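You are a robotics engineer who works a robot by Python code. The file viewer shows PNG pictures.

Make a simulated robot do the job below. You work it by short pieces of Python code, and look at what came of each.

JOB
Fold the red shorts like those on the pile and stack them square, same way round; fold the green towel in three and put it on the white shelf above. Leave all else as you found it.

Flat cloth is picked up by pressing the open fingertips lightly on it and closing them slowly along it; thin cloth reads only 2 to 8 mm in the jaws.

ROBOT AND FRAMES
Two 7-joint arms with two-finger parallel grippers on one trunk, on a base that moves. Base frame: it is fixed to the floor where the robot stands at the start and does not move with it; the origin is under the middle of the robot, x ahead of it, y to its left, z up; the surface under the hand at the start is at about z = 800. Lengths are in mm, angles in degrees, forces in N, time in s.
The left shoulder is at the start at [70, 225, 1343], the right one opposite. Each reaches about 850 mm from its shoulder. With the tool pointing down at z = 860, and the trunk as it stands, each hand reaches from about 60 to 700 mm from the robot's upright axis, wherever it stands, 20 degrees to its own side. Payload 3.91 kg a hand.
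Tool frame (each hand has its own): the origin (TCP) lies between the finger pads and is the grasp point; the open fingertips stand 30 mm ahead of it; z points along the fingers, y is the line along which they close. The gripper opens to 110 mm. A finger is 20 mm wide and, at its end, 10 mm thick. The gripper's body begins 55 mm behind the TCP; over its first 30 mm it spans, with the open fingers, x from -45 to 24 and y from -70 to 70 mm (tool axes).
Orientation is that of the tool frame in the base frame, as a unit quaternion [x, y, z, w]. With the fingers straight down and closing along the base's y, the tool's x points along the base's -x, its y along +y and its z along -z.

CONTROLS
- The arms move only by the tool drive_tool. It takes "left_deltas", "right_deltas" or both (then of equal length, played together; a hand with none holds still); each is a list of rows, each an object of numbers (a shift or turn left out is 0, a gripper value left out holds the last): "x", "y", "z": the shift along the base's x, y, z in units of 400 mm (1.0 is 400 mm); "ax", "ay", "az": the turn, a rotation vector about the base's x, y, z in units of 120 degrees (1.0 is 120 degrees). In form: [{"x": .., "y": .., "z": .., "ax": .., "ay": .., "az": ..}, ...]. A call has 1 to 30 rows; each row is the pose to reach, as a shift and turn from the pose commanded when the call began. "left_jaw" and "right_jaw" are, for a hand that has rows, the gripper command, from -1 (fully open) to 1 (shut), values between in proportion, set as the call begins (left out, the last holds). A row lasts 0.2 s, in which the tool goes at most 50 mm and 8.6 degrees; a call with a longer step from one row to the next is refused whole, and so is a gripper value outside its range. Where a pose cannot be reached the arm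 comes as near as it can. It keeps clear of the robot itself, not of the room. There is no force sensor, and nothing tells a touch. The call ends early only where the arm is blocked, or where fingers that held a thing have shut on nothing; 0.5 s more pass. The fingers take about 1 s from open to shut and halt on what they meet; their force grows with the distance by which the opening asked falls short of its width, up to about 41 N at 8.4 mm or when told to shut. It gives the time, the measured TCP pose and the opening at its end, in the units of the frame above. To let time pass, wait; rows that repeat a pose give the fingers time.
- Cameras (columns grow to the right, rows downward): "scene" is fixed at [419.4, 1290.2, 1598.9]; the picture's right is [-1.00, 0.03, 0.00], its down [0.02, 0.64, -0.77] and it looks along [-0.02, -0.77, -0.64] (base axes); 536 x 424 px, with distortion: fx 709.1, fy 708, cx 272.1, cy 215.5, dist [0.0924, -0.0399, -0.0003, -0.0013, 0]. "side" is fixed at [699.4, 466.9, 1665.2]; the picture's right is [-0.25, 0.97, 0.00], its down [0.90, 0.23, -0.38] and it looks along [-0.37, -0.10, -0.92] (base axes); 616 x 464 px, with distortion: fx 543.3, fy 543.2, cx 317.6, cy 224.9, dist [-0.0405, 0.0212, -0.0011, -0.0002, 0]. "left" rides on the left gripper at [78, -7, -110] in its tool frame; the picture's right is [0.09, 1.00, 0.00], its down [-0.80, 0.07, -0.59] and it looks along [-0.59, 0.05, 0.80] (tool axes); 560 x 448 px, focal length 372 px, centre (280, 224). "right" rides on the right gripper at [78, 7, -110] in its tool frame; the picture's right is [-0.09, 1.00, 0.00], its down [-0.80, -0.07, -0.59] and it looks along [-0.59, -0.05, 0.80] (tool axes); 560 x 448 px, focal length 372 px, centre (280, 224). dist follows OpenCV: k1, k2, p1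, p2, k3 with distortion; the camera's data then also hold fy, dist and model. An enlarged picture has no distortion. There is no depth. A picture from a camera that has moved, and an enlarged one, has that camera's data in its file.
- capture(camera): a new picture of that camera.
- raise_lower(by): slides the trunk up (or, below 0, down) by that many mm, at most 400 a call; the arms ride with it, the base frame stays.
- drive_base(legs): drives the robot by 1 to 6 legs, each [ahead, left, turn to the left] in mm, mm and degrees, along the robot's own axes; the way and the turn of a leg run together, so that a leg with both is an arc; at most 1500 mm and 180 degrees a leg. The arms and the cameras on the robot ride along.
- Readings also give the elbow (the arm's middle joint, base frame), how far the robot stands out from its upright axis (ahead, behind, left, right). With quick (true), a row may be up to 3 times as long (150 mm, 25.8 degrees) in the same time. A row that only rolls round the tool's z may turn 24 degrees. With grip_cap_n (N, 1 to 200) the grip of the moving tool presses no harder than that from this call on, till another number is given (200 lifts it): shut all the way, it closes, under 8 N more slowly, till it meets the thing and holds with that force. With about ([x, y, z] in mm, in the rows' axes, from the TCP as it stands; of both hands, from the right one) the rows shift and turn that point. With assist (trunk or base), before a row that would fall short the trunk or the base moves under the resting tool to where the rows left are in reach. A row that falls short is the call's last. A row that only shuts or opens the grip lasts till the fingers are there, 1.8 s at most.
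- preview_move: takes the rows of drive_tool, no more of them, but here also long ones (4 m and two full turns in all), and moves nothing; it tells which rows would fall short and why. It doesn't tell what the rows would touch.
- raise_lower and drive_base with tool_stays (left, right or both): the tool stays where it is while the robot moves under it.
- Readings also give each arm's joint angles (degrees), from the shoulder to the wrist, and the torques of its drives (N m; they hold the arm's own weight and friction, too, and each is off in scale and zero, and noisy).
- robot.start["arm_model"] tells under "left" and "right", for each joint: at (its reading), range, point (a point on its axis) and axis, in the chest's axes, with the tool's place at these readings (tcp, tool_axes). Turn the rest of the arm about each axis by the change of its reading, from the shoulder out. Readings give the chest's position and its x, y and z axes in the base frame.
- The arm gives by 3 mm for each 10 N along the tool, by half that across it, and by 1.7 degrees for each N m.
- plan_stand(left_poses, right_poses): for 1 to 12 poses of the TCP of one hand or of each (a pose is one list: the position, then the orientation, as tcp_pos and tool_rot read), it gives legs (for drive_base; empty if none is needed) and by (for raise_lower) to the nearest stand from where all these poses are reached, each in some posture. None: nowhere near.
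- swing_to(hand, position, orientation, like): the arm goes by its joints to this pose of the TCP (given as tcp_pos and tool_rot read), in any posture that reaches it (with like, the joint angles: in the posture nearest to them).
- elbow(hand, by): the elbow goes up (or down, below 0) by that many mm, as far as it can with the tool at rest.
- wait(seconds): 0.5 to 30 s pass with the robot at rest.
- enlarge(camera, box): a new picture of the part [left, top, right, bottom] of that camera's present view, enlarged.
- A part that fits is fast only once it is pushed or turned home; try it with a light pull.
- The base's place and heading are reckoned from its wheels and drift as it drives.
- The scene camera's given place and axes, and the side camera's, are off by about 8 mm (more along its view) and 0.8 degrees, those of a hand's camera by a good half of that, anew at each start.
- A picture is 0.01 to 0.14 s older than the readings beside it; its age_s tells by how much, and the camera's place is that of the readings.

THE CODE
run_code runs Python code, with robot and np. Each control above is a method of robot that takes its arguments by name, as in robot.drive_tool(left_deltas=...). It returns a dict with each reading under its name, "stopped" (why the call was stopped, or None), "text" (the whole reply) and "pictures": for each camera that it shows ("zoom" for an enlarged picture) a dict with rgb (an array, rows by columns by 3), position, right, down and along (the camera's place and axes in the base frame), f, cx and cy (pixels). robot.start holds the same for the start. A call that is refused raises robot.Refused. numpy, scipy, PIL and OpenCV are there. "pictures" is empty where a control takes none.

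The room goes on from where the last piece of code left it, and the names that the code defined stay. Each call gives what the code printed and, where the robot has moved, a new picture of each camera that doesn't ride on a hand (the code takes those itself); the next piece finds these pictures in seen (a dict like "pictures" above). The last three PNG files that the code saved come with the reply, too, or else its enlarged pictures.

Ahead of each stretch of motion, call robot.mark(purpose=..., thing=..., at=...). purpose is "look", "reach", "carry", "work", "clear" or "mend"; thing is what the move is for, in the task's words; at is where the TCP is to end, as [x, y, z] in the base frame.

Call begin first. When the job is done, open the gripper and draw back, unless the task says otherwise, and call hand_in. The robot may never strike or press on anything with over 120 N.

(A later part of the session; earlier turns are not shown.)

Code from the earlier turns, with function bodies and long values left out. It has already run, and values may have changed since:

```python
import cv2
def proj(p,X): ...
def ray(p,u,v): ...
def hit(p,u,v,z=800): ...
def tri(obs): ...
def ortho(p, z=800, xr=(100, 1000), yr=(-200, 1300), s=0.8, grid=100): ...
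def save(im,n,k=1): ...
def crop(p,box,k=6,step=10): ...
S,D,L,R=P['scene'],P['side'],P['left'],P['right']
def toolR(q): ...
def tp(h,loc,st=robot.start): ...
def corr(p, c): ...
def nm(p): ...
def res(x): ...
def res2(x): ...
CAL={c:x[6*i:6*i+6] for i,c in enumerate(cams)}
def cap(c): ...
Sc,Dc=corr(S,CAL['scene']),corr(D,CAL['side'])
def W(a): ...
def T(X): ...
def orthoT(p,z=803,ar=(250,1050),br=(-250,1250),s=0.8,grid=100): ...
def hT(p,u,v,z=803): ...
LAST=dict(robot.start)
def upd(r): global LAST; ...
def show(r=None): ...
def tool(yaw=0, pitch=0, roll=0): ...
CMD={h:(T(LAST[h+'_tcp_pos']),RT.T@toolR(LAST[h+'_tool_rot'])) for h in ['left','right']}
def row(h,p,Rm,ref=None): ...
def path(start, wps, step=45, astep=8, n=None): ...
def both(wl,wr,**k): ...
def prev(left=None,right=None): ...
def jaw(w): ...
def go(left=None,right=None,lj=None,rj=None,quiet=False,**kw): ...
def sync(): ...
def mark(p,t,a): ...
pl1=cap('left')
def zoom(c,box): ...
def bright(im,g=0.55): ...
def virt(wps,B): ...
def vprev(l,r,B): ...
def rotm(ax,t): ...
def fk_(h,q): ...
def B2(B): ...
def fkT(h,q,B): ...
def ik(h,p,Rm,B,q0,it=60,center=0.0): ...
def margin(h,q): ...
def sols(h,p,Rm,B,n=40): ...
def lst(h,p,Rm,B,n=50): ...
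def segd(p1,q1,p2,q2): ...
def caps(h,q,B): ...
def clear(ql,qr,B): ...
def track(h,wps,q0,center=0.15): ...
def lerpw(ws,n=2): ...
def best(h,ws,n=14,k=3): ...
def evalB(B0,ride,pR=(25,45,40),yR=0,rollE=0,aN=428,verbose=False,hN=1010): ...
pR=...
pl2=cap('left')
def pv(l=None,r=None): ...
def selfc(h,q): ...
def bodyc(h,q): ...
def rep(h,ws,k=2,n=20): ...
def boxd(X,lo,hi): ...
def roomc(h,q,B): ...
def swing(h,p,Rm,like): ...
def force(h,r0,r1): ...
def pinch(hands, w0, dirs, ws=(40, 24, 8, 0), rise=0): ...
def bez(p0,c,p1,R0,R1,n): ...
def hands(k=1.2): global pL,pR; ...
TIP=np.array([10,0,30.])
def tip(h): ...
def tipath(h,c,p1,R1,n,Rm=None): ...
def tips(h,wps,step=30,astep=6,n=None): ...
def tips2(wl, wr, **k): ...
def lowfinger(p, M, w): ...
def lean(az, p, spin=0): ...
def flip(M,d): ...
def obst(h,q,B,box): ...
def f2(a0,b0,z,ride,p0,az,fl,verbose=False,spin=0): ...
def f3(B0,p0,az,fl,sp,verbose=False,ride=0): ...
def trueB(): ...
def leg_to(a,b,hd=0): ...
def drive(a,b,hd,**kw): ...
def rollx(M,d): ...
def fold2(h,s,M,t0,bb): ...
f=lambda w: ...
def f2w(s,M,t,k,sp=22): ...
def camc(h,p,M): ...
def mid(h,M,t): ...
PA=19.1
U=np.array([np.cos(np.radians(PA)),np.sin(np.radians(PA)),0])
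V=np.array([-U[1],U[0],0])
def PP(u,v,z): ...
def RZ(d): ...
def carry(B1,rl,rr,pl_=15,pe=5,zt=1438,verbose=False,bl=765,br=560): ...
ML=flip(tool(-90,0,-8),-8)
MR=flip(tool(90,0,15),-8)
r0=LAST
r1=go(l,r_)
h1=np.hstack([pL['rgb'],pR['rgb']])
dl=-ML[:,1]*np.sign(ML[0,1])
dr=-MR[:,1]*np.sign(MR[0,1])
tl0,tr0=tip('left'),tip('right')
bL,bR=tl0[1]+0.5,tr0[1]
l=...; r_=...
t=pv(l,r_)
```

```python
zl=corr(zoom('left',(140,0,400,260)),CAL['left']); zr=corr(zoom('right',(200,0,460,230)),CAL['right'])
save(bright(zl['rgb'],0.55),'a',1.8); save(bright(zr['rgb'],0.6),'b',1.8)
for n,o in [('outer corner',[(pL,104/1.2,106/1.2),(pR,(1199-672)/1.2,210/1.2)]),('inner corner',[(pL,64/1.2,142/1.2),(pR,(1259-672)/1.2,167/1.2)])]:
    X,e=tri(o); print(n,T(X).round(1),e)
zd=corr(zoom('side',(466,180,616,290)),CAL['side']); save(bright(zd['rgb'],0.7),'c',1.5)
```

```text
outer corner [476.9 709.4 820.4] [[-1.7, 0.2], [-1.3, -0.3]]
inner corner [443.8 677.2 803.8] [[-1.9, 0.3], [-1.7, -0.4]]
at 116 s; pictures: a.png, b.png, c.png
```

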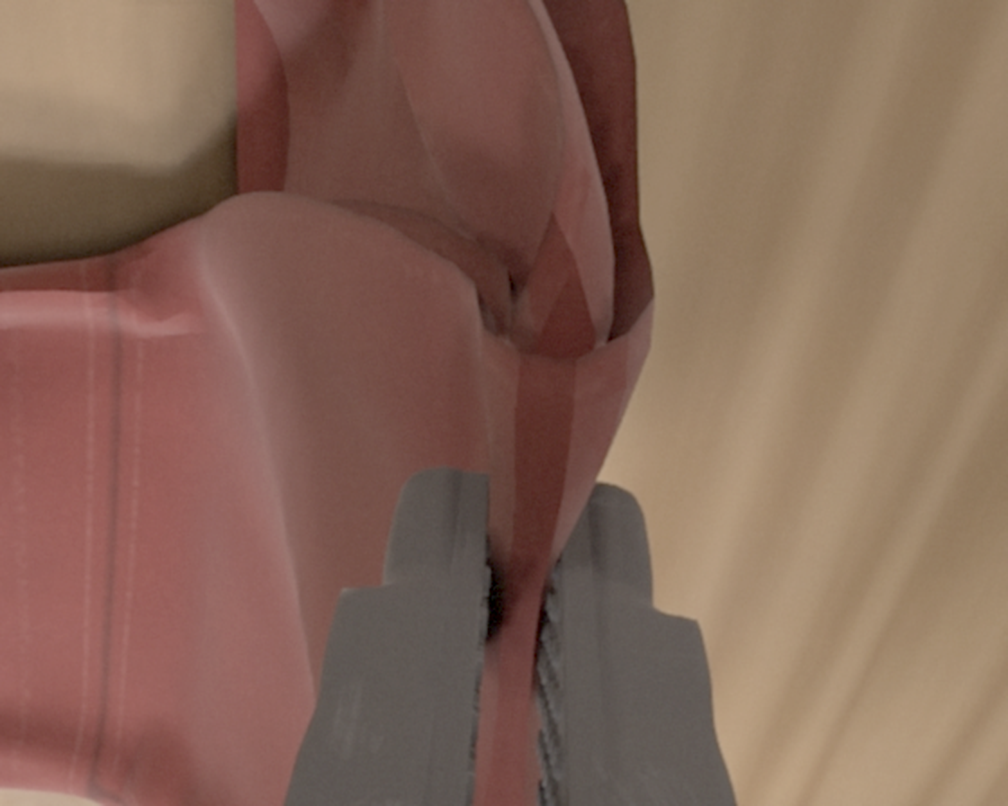

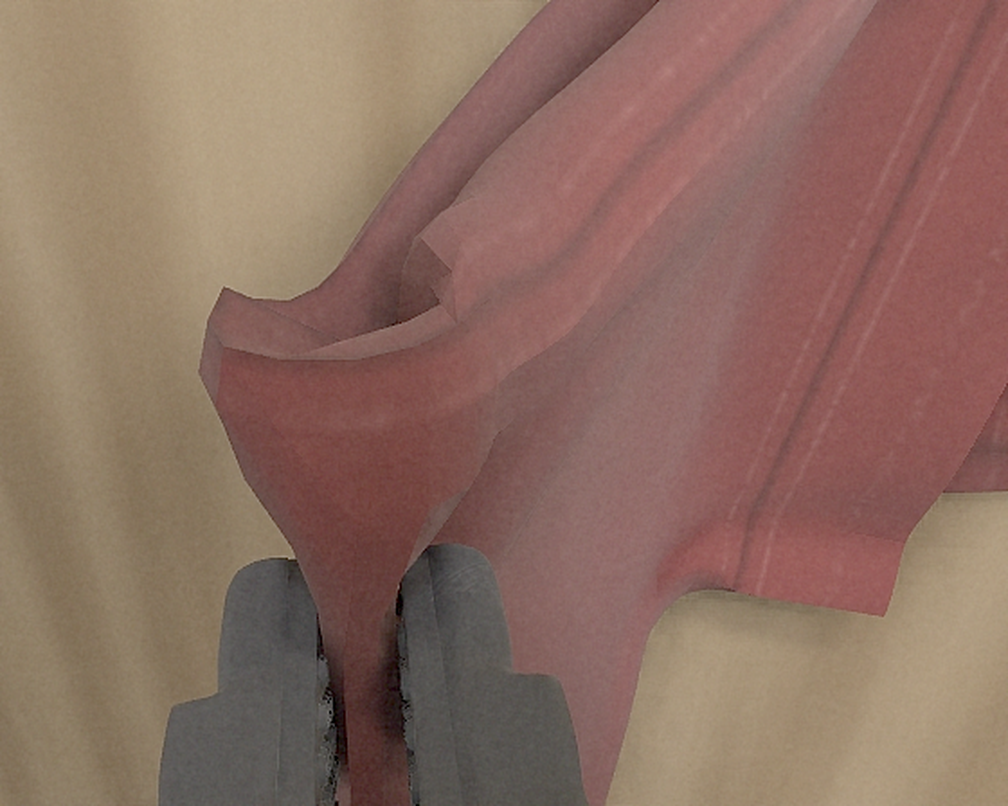

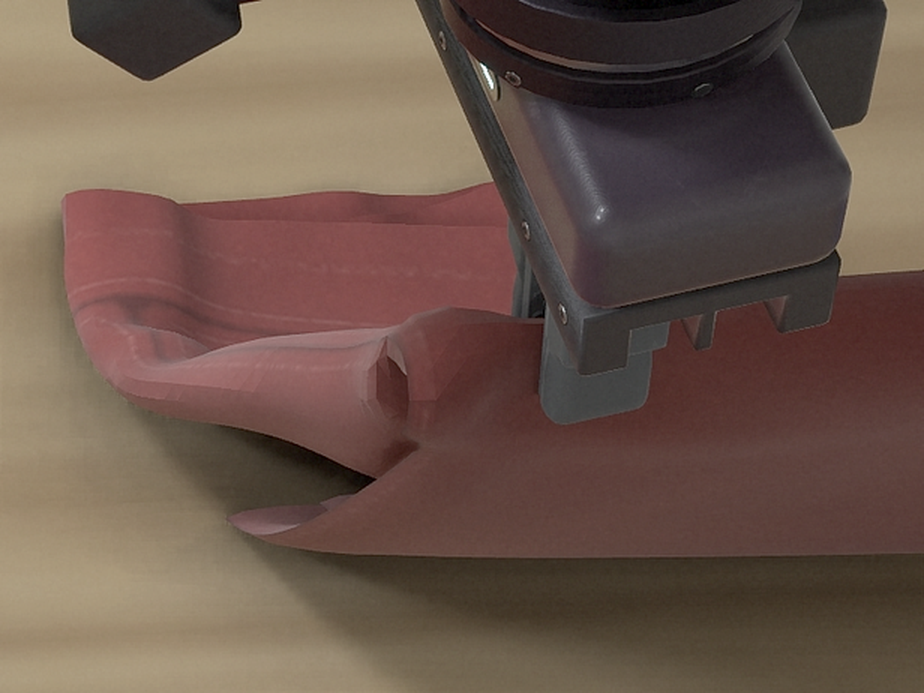

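```python
mark('carry','red shorts',CMD['left'][0]+[0,0,97])
r=upd(robot.raise_lower(by=97)); sync(); show(); hands()
zd=corr(zoom('side',(466,170,616,290)),CAL['side']); save(bright(zd['rgb'],0.7),'c',1.2)
```

```text
left T [ 562.3  761.3 1111.1] z [ 0.26 -0.16 -0.95] y [0.96 0.01 0.26] w 6.6 q [63.6, 59.4, -77.2, 127.0, -73.6, -26.5, 59.8] elb [ 386. 1072. 1369.]
right T [ 561.4  554.  1111.8] z [ 0.25  0.27 -0.93] y [-0.96  0.   -0.26] w 7.5 q [67.2, 39.8, -82.3, 120.8, -72.1, -29.3, 69.3] elb [ 453.  196. 1349.]
base [160.8 602.3] -0.47 chest z 1440.4 stopped None t 117.2
at 118 s; pictures: scene, side, hands.png, c.png
```

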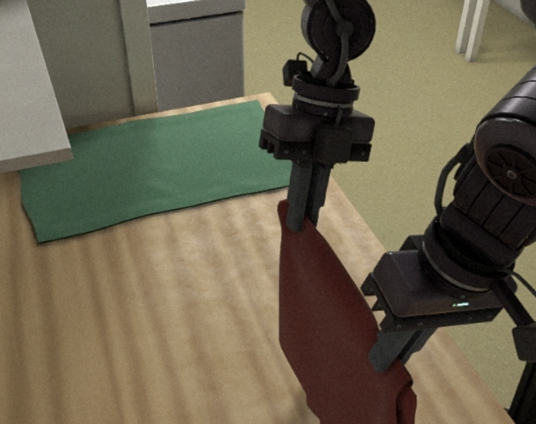

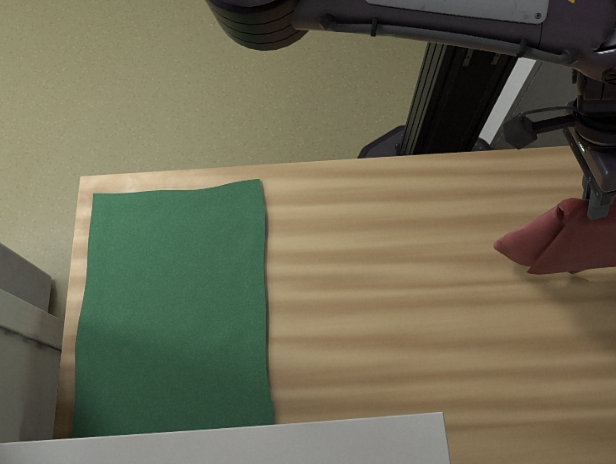

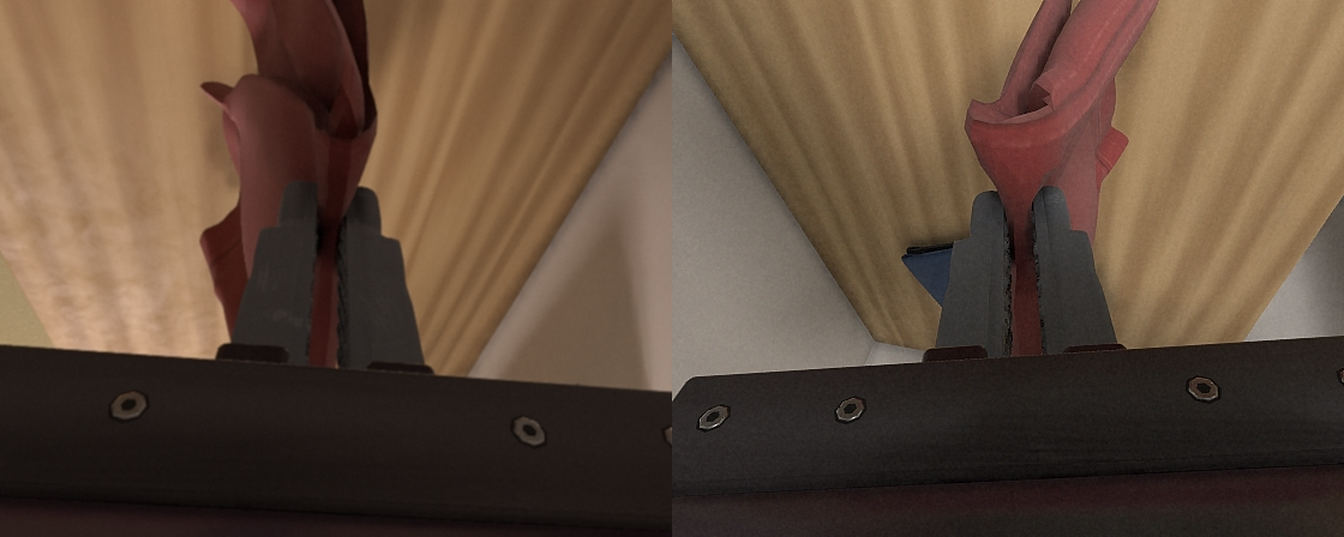

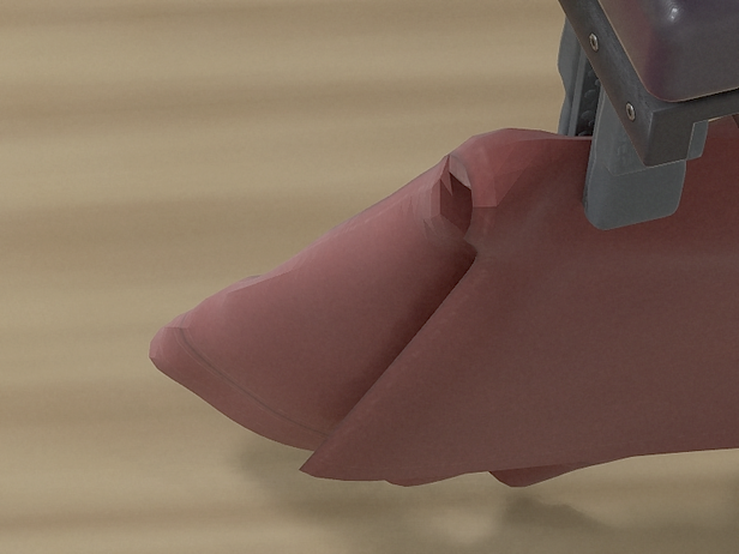

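```python
B0=trueB(); B1=(240,690,25,B0[3]); vL,vR=871,656.5
def back(p,M): 
    Rz=RZ(B0[2]-B1[2]); return Rz@(np.array(p)-[B1[0],B1[1],0])+[B0[0],B0[1],0],Rz@M
MLp=lambda p:RZ(PA)@flip(ML,8+p); MRp=lambda p:RZ(PA)@flip(MR,8+p)
wl=back(PP(822,vL,1105),MLp(14)); wr=back(PP(822,vR,1105),MRp(14)); print(wl[0],wr[0])
l,r_=tips2([wl],[wr],step=18)
t=pv(l,r_); print(len(l),t)
if t.startswith('every'):
    mark('carry','red shorts',PP(822,vL,1135)); go(l,r_,quiet=True)
    drive(*B1[:3]); show(); print(trueB()); hands()
    print([(round(tip(h)@U,1),round(tip(h)@V,1),round(tip(h)[2],1)) for h in CMD])
```

```text
[ 559.97271583  855.01254732 1105.        ] [ 536.61046758  641.78859145 1105.        ]
6 every row is in reach
left T [ 493.6 1079.5 1134.9] z [ 0.27 -0.06 -0.96] y [0.92 0.3  0.24] w 6.6 q [64.4, 78.4, -73.7, 129.8, -70.2, -13.2, 40.2] elb [ 162. 1216. 1412.]
right T [ 558.8  883.5 1135.8] z [ 0.14  0.32 -0.94] y [-0.92 -0.31 -0.24] w 7.5 q [88.2, 16.6, -99.1, 117.8, -71.1, -23.6, 102.1] elb [ 693.  570. 1428.]
base [241.4 689.8] 24.03 chest z 1440.7 stopped None t 123.5
(np.float64(241.7388598578856), np.float64(690.3044578667539), np.float64(24.22094323246435), np.float64(1440.7))
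[(np.float64(827.3), np.float64(864.1), np.float64(1104.7)), (np.float64(824.8), np.float64(649.9), np.float64(1105.2))]
at 124 s; pictures: scene, side, hands.png
```

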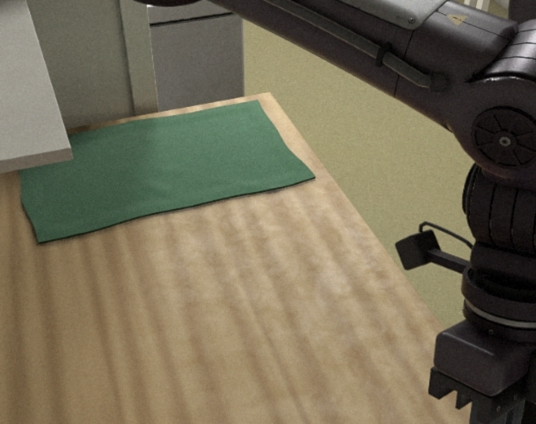

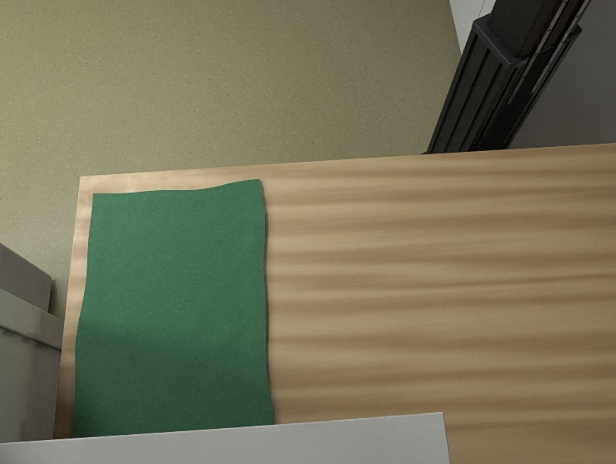

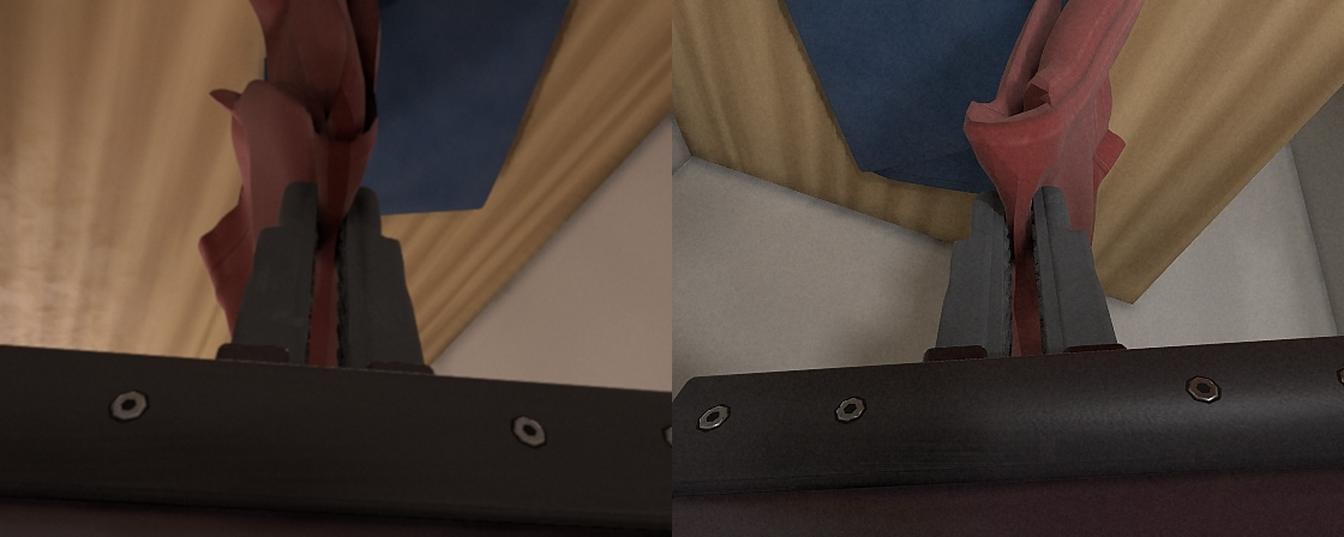

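```python
def uvz(X): return (round(X@U,1),round(X@V,1),round(X[2],1))
for z in (812,820,828):
    print(z,'far spine',uvz(hT(pL,483/1.2,208/1.2,z)),'spine',uvz(hT(pL,385/1.2,214/1.2,z)),'fold',uvz(hT(pL,571/1.2,0,z)),'| fold side',uvz(hT(pR,188/1.2,171/1.2,z)),'fold',uvz(hT(pR,112/1.2,0,z)))
for o in ([(pL,483/1.2,208/1.2),(pl2,407,135.5)],[(pR,188/1.2,171/1.2),(pl1,413,278)]):
    X,e=tri(o); print(uvz(T(X)),e)
print('table corner',hT(pR,(1132-672)/1.2,303/1.2,800),'wall corner',hT(pR,18/1.2,157/1.2,800))
def layw(u,z,p): return (PP(u,vL,z),MLp(p)),(PP(u,vR,z),MRp(p))
W1=[layw(815,1080,14),layw(850,1055,14),layw(955,952,12)]
l,r_=tips2([w[0] for w in W1],[w[1] for w in W1],step=20)
print(pv(l,r_))
for pe,dz in [(10,0),(10,-60),(10,-110),(20,-60)]:
    W2=[layw(1073,835,pe)]; f=lambda w:(w[0]-w[1]@TIP-[0,0,dz],w[1])
    print(pe,dz,pv([l[-1],f(W2[0][0])],[r_[-1],f(W2[0][1])])[:300])
```

```text
812 far spine (np.float64(1114.1), np.float64(601.1), np.float64(812.0)) spine (np.float64(979.1), np.float64(605.6), np.float64(812.0)) fold (np.float64(1123.4), np.float64(840.5), np.float64(812.0)) | fold side (np.float64(1120.3), np.float64(903.9), np.float64(812.0)) fold (np.float64(1119.1), np.float64(699.7), np.float64(812.0))
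820 far spine (np.float64(1107.9), np.float64(607.8), np.float64(820.0)) spine (np.float64(975.4), np.float64(612.1), np.float64(820.0)) fold (np.float64(1116.8), np.float64(842.4), np.float64(820.0)) | fold side (np.float64(1113.8), np.float64(896.8), np.float64(820.0)) fold (np.float64(1112.6), np.float64(696.8), np.float64(820.0))
828 far spine (np.float64(1101.6), np.float64(614.5), np.float64(828.0)) spine (np.float64(971.9), np.float64(618.8), np.float64(828.0)) fold (np.float64(1110.4), np.float64(844.4), np.float64(828.0)) | fold side (np.float64(1107.3), np.float64(889.8), np.float64(828.0)) fold (np.float64(1106.0), np.float64(693.8), np.float64(828.0))
(np.float64(1089.0), np.float64(627.4), np.float64(843.3)) [[-0.3, -0.0], [0.2, 0.3]]
(np.float64(1115.4), np.float64(899.4), np.float64(814.8)) [[1.1, -0.9], [0.8, 1.4]]
table corner [ 336.5 1324.   800. ] wall corner [1031.2 1321.6  800. ]
every row is in reach
10 0 left hand would fall short: row 2 (row 2: joint 3 at its end (1 is at the shoulder); short by 6.0 mm and 0.0 degrees; the last pose is in reach with the trunk moved by -100.0 mm; with assist the robot looks for a place from which the rows are in reach)
right hand would fall short: row 2 (row 2: the 
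10 -60 every row is in reach
10 -110 every row is in reach
20 -60 every row is in reach
at 126 s; pictures: scene, side
```

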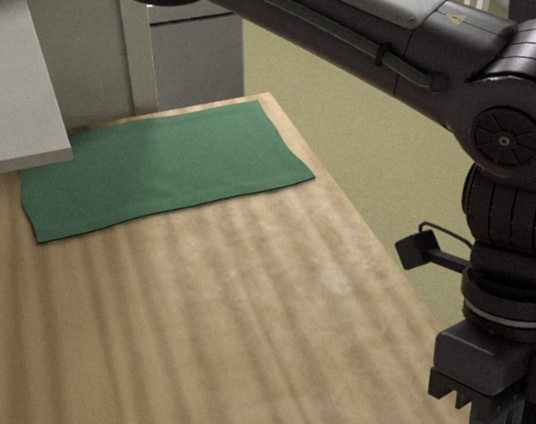

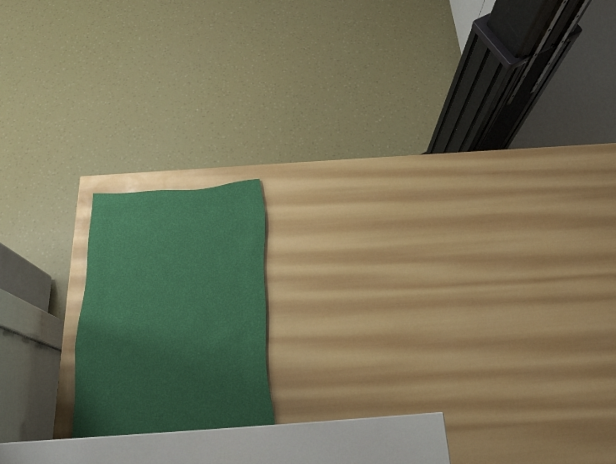

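```python
vL,vR=861.5,647
def uvz(X): return [round(float(X@U),1),round(float(X@V),1),round(float(X[2]),1)]
W1=[layw(826,1085,14),layw(858,1058,14),layw(962,955,12)]
l,r_=tips2([w[0] for w in W1],[w[1] for w in W1],step=16)
t=pv(l,r_); print(len(l),t)
if t.startswith('every'):
    mark('carry','red shorts',l[-1][0]); go(l,r_); hands()
```

```text
15 every row is in reach
left T [ 623.1 1119.9  984.6] z [ 0.24 -0.07 -0.97] y [0.93 0.31 0.21] w 6.6 q [57.2, 49.8, -80.3, 84.8, -56.6, -16.1, 19.1] elb [ 287. 1192. 1331.]
right T [690.6 925.4 985.4] z [ 0.1   0.31 -0.94] y [-0.93 -0.32 -0.21] w 7.5 q [75.1, 13.8, -109.1, 79.2, -46.0, -15.6, 65.1] elb [ 679.  579. 1359.]
base [241.4 689.8] 24.03 chest z 1440.8 stopped None t 129.5
at 130 s; pictures: scene, side, hands.png
```

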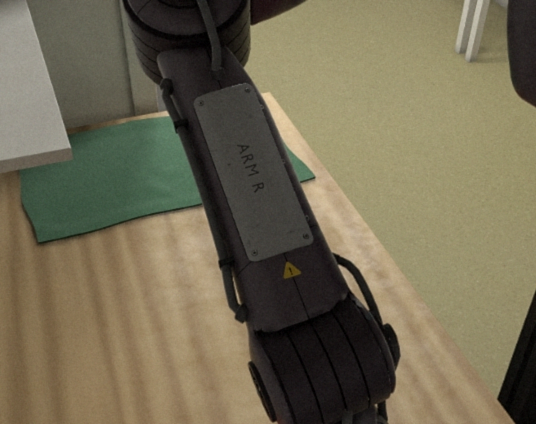

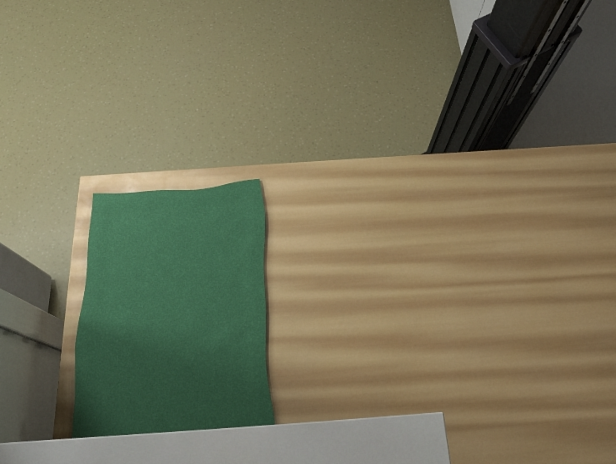

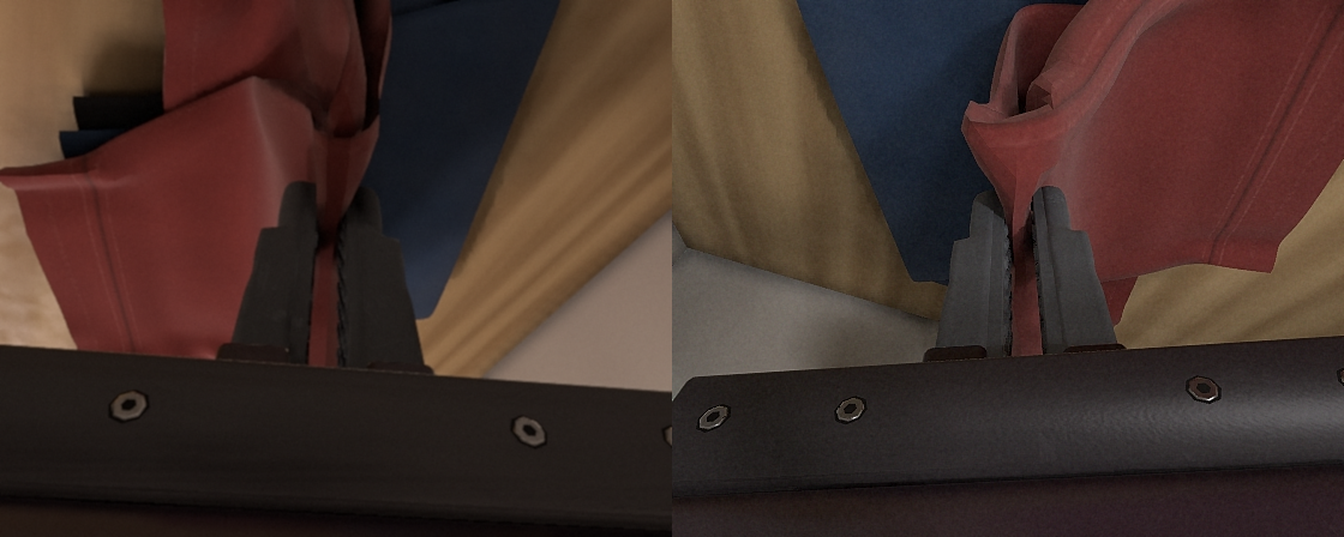

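```python
print('red waist',uvz(hT(pR,(1273-672)/1.2,272/1.2,835)),uvz(hT(pL,20/1.2,190/1.2,830)),'blue',uvz(hT(pL,60/1.2,132/1.2,820)),'blk',uvz(hT(pL,74/1.2,97/1.2,808)))
for o in ([(pL,431/1.2,317/1.2),(pl2,407,135.5)],):
    print([uvz(hT(pL,431/1.2,317/1.2,z)) for z in (820,830)],[uvz(hT(pR,(912-672)/1.2,281/1.2,z)) for z in (820,830)])
mark('carry','red shorts',PP(1075,vL,870))
r=upd(robot.raise_lower(by=-85,tool_stays='both')); print(r['stopped'],[(T(r[h+'_tcp_pos'])-CMD[h][0]).round(1) for h in CMD]); sync()
W1=[layw(1025,895,10),layw(1068,853,8)]
l,r_=tips2([w[0] for w in W1],[w[1] for w in W1],step=16)
t=pv(l,r_); print(len(l),t)
if t.startswith('every'):
    go(l,r_); hands()
```

```text
red waist [807.1, 821.2, 835.0] [813.1, 777.3, 830.0] blue [840.8, 806.7, 820.0] blk [849.6, 820.7, 808.0]
[[1106.3, 605.6, 820.0], [1099.3, 619.0, 830.0]] [[1113.3, 900.3, 820.0], [1105.9, 885.8, 830.0]]
None [array([ 0.3, -1.3,  0.1]), array([ 0. , -0.6,  0.1])]
10 every row is in reach
left T [ 726.8 1157.1  884.1] z [ 0.17 -0.09 -0.98] y [0.93 0.33 0.14] w 6.6 q [66.9, 22.3, -85.1, 36.4, -61.4, -2.1, 5.3] elb [ 414. 1116. 1246.]
right T [792.9 961.8 883.5] z [ 0.04  0.29 -0.96] y [-0.93 -0.33 -0.14] w 7.5 q [72.9, -2.7, -110.8, 37.3, -47.2, 8.1, 49.7] elb [ 643.  657. 1261.]
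base [241.4 689.8] 24.03 chest z 1355.9 stopped None t 134.4
at 134 s; pictures: scene, side, hands.png
```

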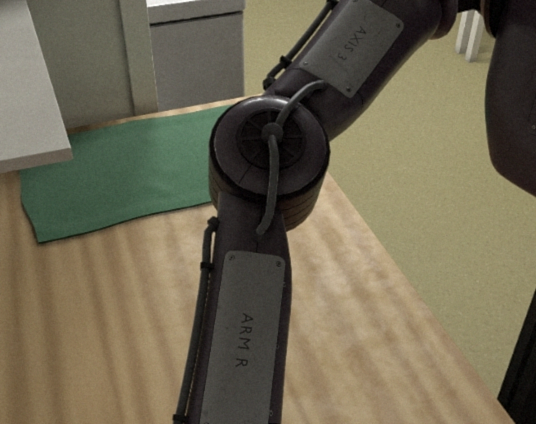

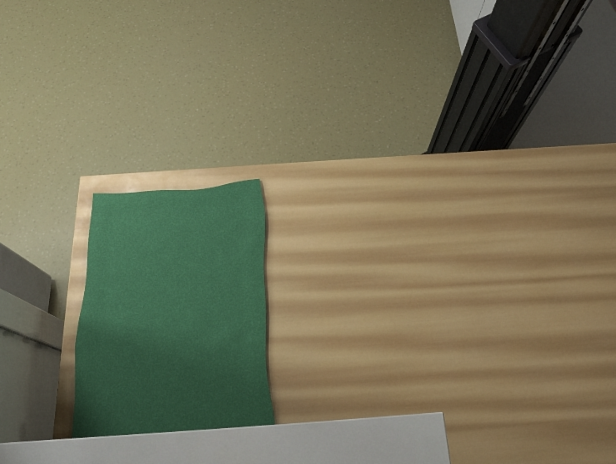

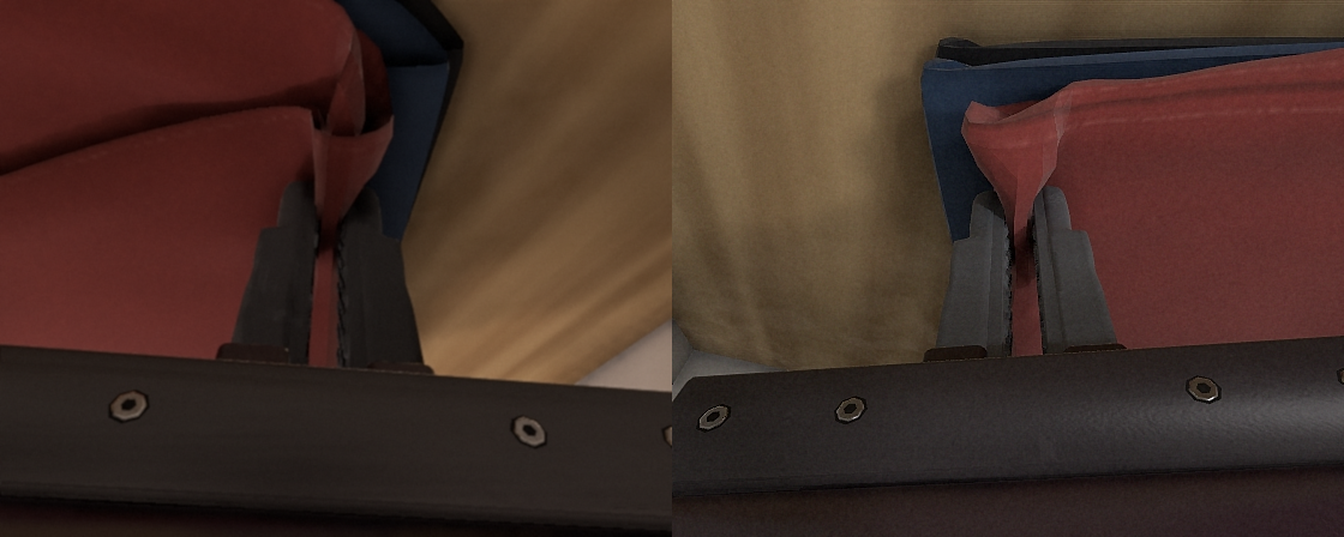

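```python
for z in (820,826,832): print(z,'blue spine',uvz(hT(pR,253/1.2,63/1.2,z)),uvz(hT(pR,640/1.2,55/1.2,z)),'blue side',uvz(hT(pL,450/1.2,65/1.2,z)))
for z in (806,812): print(z,'blk spine',uvz(hT(pR,266/1.2,42/1.2,z)),'blk side',uvz(hT(pL,463/1.2,42/1.2,z)))
for z in (845,855,865): print(z,'red spine',uvz(hT(pR,299/1.2,103/1.2,z)),uvz(hT(pR,420/1.2,80/1.2,z)),uvz(hT(pR,665/1.2,48/1.2,z)),'red side',uvz(hT(pL,392/1.2,120/1.2,z)))
```

```text
820 blue spine [1102.1, 621.8, 820.0] [982.7, 621.5, 820.0] blue side [1110.8, 885.2, 820.0]
826 blue spine [1099.9, 618.8, 826.0] [985.5, 618.4, 826.0] blue side [1108.3, 887.3, 826.0]
832 blue spine [1097.8, 615.7, 832.0] [988.4, 615.4, 832.0] blue side [1105.8, 889.4, 832.0]
806 blk spine [1100.7, 621.4, 806.0] blk side [1119.2, 888.3, 806.0]
812 blk spine [1098.8, 618.7, 812.0] blk side [1116.5, 890.2, 812.0]
845 red spine [1081.9, 621.3, 845.0] [1047.2, 614.6, 845.0] [989.8, 607.2, 845.0] red side [1086.9, 877.2, 845.0]
855 red spine [1079.2, 615.1, 855.0] [1047.6, 609.0, 855.0] [994.9, 602.2, 855.0] red side [1083.8, 882.1, 855.0]
865 red spine [1076.5, 609.0, 865.0] [1047.8, 603.4, 865.0] [1000.1, 597.3, 865.0] red side [1080.7, 887.0, 865.0]
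at 134 s; pictures: none, as the robot has not moved
```

```python
l,r_=tips2([(PP(1079,865,840),MLp(6))],[(PP(1072,650.5,840),MRp(6))],step=9)
t=pv(l,r_); print(len(l),t)
r0=LAST; r1=go(l,r_,quiet=True); print([force(h,r0,r1)[0] for h in CMD],[(T(r1[h+'_tcp_pos'])-CMD[h][0]).round(1) for h in CMD])
l,r_=tips2([(PP(1087,865,841),MLp(7)),(PP(1099,865,843),MLp(9)),(PP(1104,865,846),MLp(10)),(PP(1100,865,885),MLp(12))],[(PP(1080,650.5,841),MRp(7)),(PP(1092,650.5,843),MRp(9)),(PP(1097,650.5,846),MRp(10)),(PP(1093,650.5,885),MRp(12))],step=14)
l=[CMD['left']]+l; r_=[CMD['right']]+r_
t=pv(l,r_); print(len(l),t)
if t.startswith('every'):
    mark('clear','red shorts',l[-1][0]); go(l,r_,lj=50,rj=50); hands()
```

```text
2 every row is in reach
!! right err [1.9 1.8 4. ]
[array([ 4.1,  4.2, -4.1]), array([  4.7,   3.5, -14.4])] [array([ 1.6, -0.3,  1.8]), array([1.9, 1.8, 4. ])]
7 every row is in reach
left T [ 751.4 1168.9  916. ] z [ 0.23 -0.07 -0.97] y [0.92 0.33 0.2 ] w 50.0 q [77.5, 22.9, -108.0, 42.3, -51.8, 12.2, 20.0] elb [ 424. 1124. 1289.]
right T [812.8 970.2 915.6] z [ 0.11  0.31 -0.94] y [-0.92 -0.32 -0.21] w 49.6 q [78.3, -1.6, -115.6, 42.2, -44.5, 8.6, 55.4] elb [ 653.  654. 1287.]
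base [241.4 689.8] 24.03 chest z 1356.0 stopped None t 138.9
at 139 s; pictures: scene, side, hands.png
```

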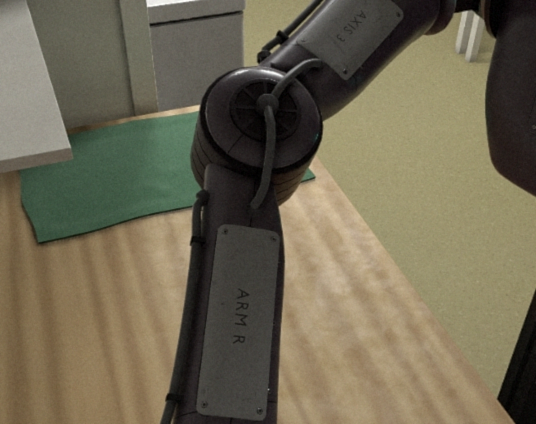

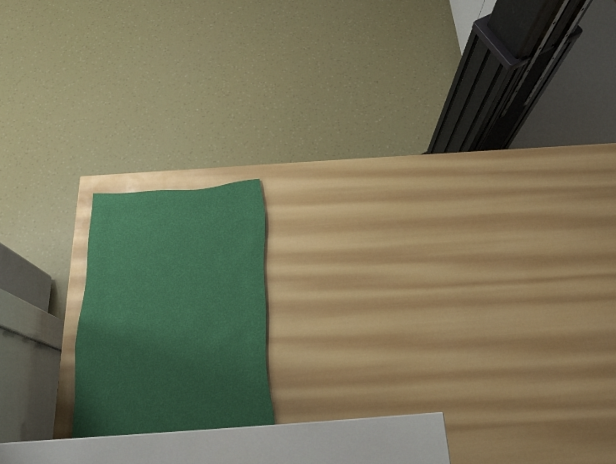

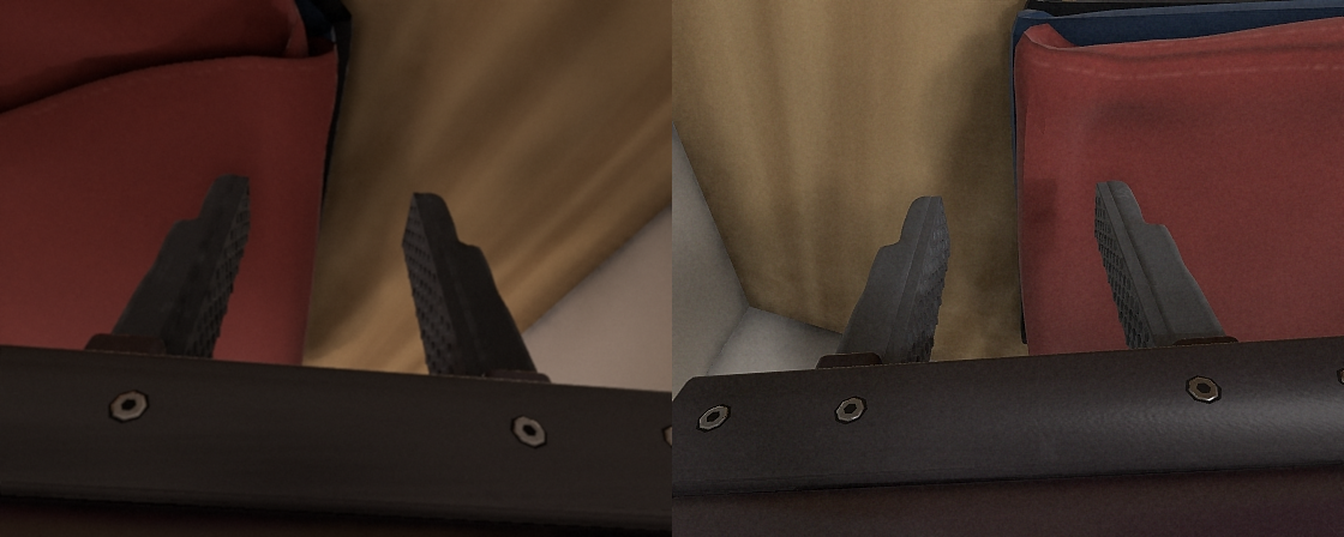

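```python
l,r_=both([(PP(960,880,1010),RZ(PA)@tool(-110,10,-5)),(PP(860,860,1040),RZ(PA)@tool(-130,15,-5))],[(PP(960,580,1010),RZ(PA)@tool(90,10,12)),(PP(900,520,1040),RZ(PA)@tool(90,15,15))],step=40)
t=pv(l,r_); print(len(l),t)
if t.startswith('every'):
    mark('clear','red shorts',l[-1][0]); go(l,r_); hands()
    save(bright(np.hstack([orthoT(q,z=835,ar=(420,900),br=(780,1280),s=1.3,grid=50) for q in (pL,pR)]),0.7),'a')
```

```text
7 every row is in reach
left T [ 531.3 1093.7 1040.3] z [ 0.27  0.01 -0.96] y [ 0.9  -0.34  0.25] w 50.0 q [91.4, 70.5, -104.1, 122.9, -64.8, -14.0, 5.0] elb [ 208. 1222. 1354.]
right T [ 680.4  784.3 1040.2] z [ 0.16  0.32 -0.93] y [-0.93 -0.26 -0.25] w 49.6 q [95.5, 44.3, -110.2, 120.8, -56.0, -17.2, 78.5] elb [ 686.  426. 1371.]
base [241.4 689.8] 24.03 chest z 1355.9 stopped None t 141.0
at 141 s; pictures: scene, side, hands.png, a.png
```

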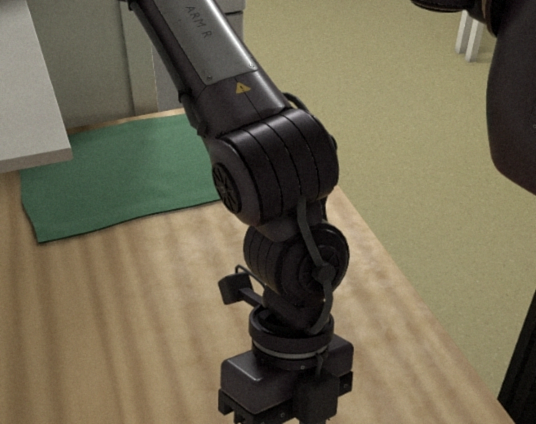

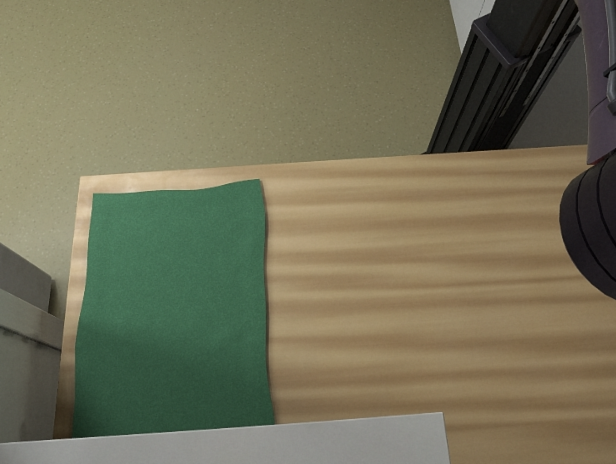

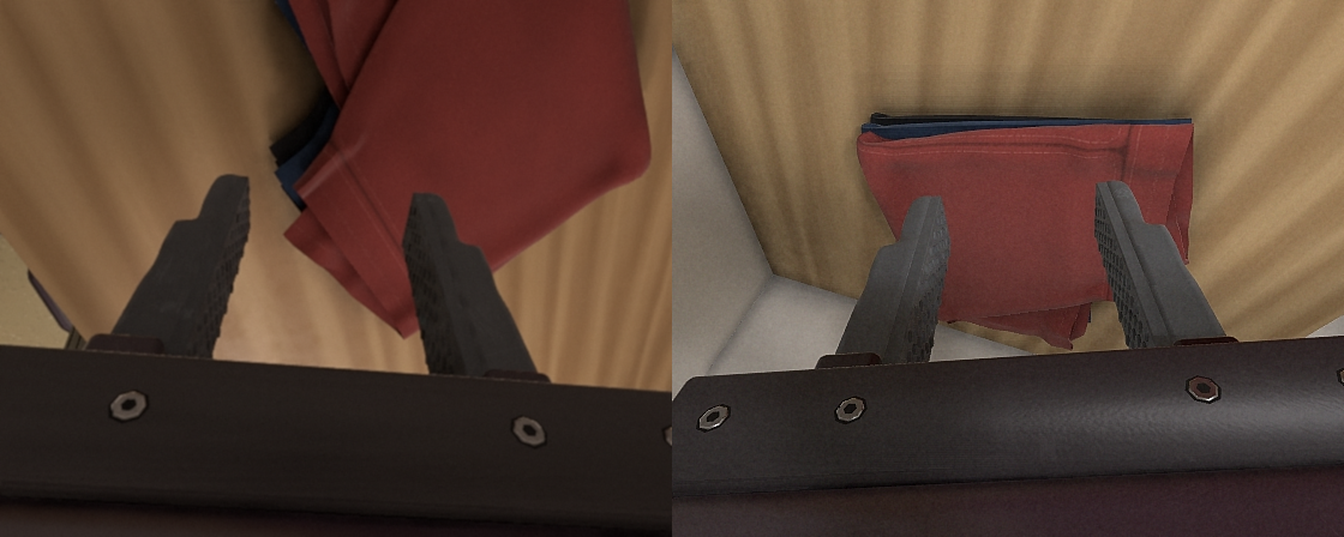

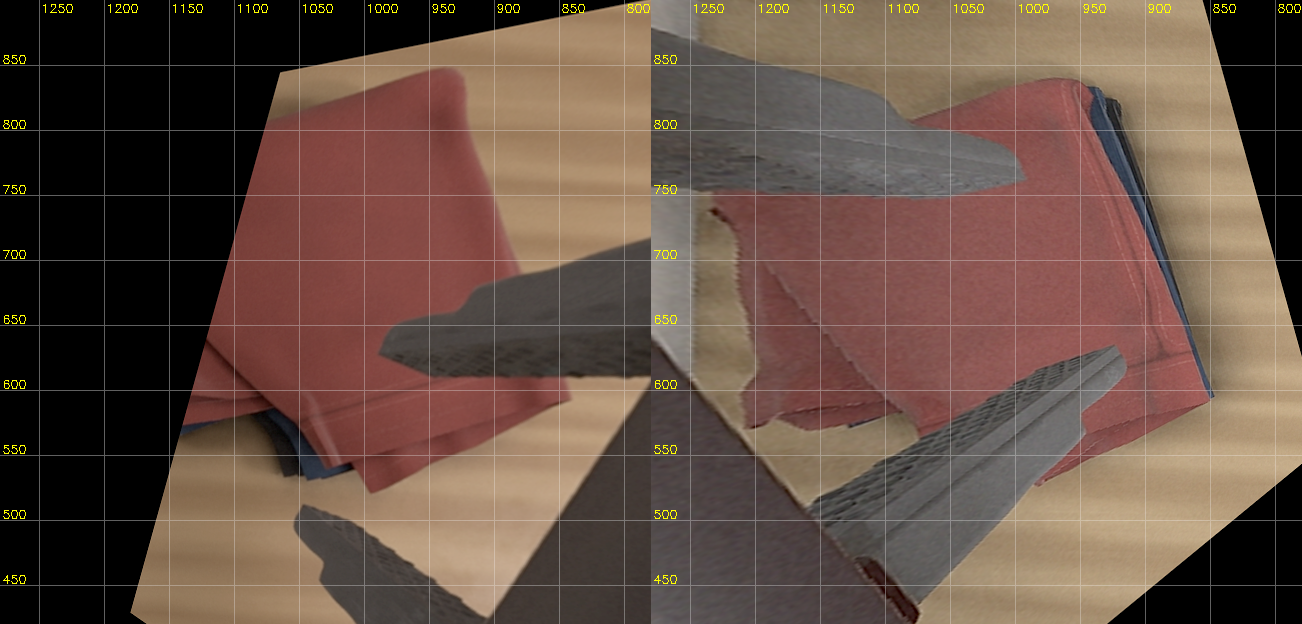

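```python
zl=corr(zoom('left',(190,0,400,290)),CAL['left']); zr=corr(zoom('right',(140,80,460,310)),CAL['right'])
save(bright(zl['rgb'],0.55),'a',1.8); save(bright(zr['rgb'],0.6),'b',1.8)
Rc=corr(R,CAL['right'])
print('right cam start: appliance',[hT(Rc,88,30,z) for z in (800,850,900)],[hT(Rc,204,203,z) for z in (800,850,900)])
print('white strip',[hT(Rc,u,v,0) for u,v in [(252,0),(220,160),(180,302)]])
def az(p,u,v,b):
    d=T(ray(p,u,v)); o=T(p['position']); return (o+d*(b-o[1])/d[1]).round(0)
for n,uv in [('panel front',(146,0)),('panel front',(158,110)),('appl front',(243,10)),('appl top',(150,12))]: print(n,[az(Sc,*uv,b) for b in (-200,-260,-400)])
for n,uv in [('a',(0,244)),('b',(52,277)),('c',(0,290)),('d',(62,325)),('e',(55,300))]: print(n,[az(Dc,*uv,b) for b in (-200,-260)])
save(np.hstack([bright(crop(D,(0,220,110,464),3.2),0.7),cv2.resize(bright(S['rgb'][:170,:300],0.7),(1376,780))[:780]])[:, :1500],'c')
```

```text
right cam start: appliance [array([ 277.6, -214.1,  800. ]), array([ 280. , -189.7,  850. ]), array([ 282.3, -165.3,  900. ])] [array([ 431.9, -214.2,  800. ]), array([ 407.1, -189.7,  850. ]), array([ 382.2, -165.3,  900. ])]
white strip [array([ 353.6, -182.5,    0. ]), array([ 708.2, -473.1,    0. ]), array([1225. , -958.5,    0. ])]
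panel front [array([ 567., -200., 1031.]), array([ 555., -260., 1005.]), array([ 528., -400.,  944.])]
panel front [array([ 567., -200.,  789.]), array([ 556., -260.,  752.]), array([ 529., -400.,  664.])]
appl front [array([ 373., -200.,  984.]), array([ 352., -260.,  955.]), array([ 305., -400.,  889.])]
appl top [array([ 561., -200., 1007.]), array([ 550., -260.,  979.]), array([ 523., -400.,  915.])]
a [array([ 517., -200.,  972.]), array([ 475., -260.,  872.])]
b [array([ 515., -200.,  813.]), array([ 473., -260.,  690.])]
c [array([ 578., -200.,  955.]), array([ 545., -260.,  853.])]
d [array([ 584., -200.,  758.]), array([ 551., -260.,  628.])]
e [array([ 549., -200.,  793.]), array([ 512., -260.,  668.])]
Traceback (most recent call last):
  File "code71", line 11, in <module>
    save(np.hstack([bright(crop(D,(0,220,110,464),3.2),0.7),cv2.resize(bright(S['rgb'][:170,:300],0.7),(1376,780))[:780]])[:, :1500],'c')
         ~~~~~~~~~^^^^^^^^^^^^^^^^^^^^^^^^^^^^^^^^^^^^^^^^^^^^^^^^^^^^^^^^^^^^^^^^^^^^^^^^^^^^^^^^^^^^^^^^^^^^^^^^^^^^^^^^
ValueError: all the input array dimensions except for the concatenation axis must match exactly, but along dimension 0, the array at index 0 has size 781 and the array at index 1 has size 780
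at 141 s; pictures: a.png, b.png
```

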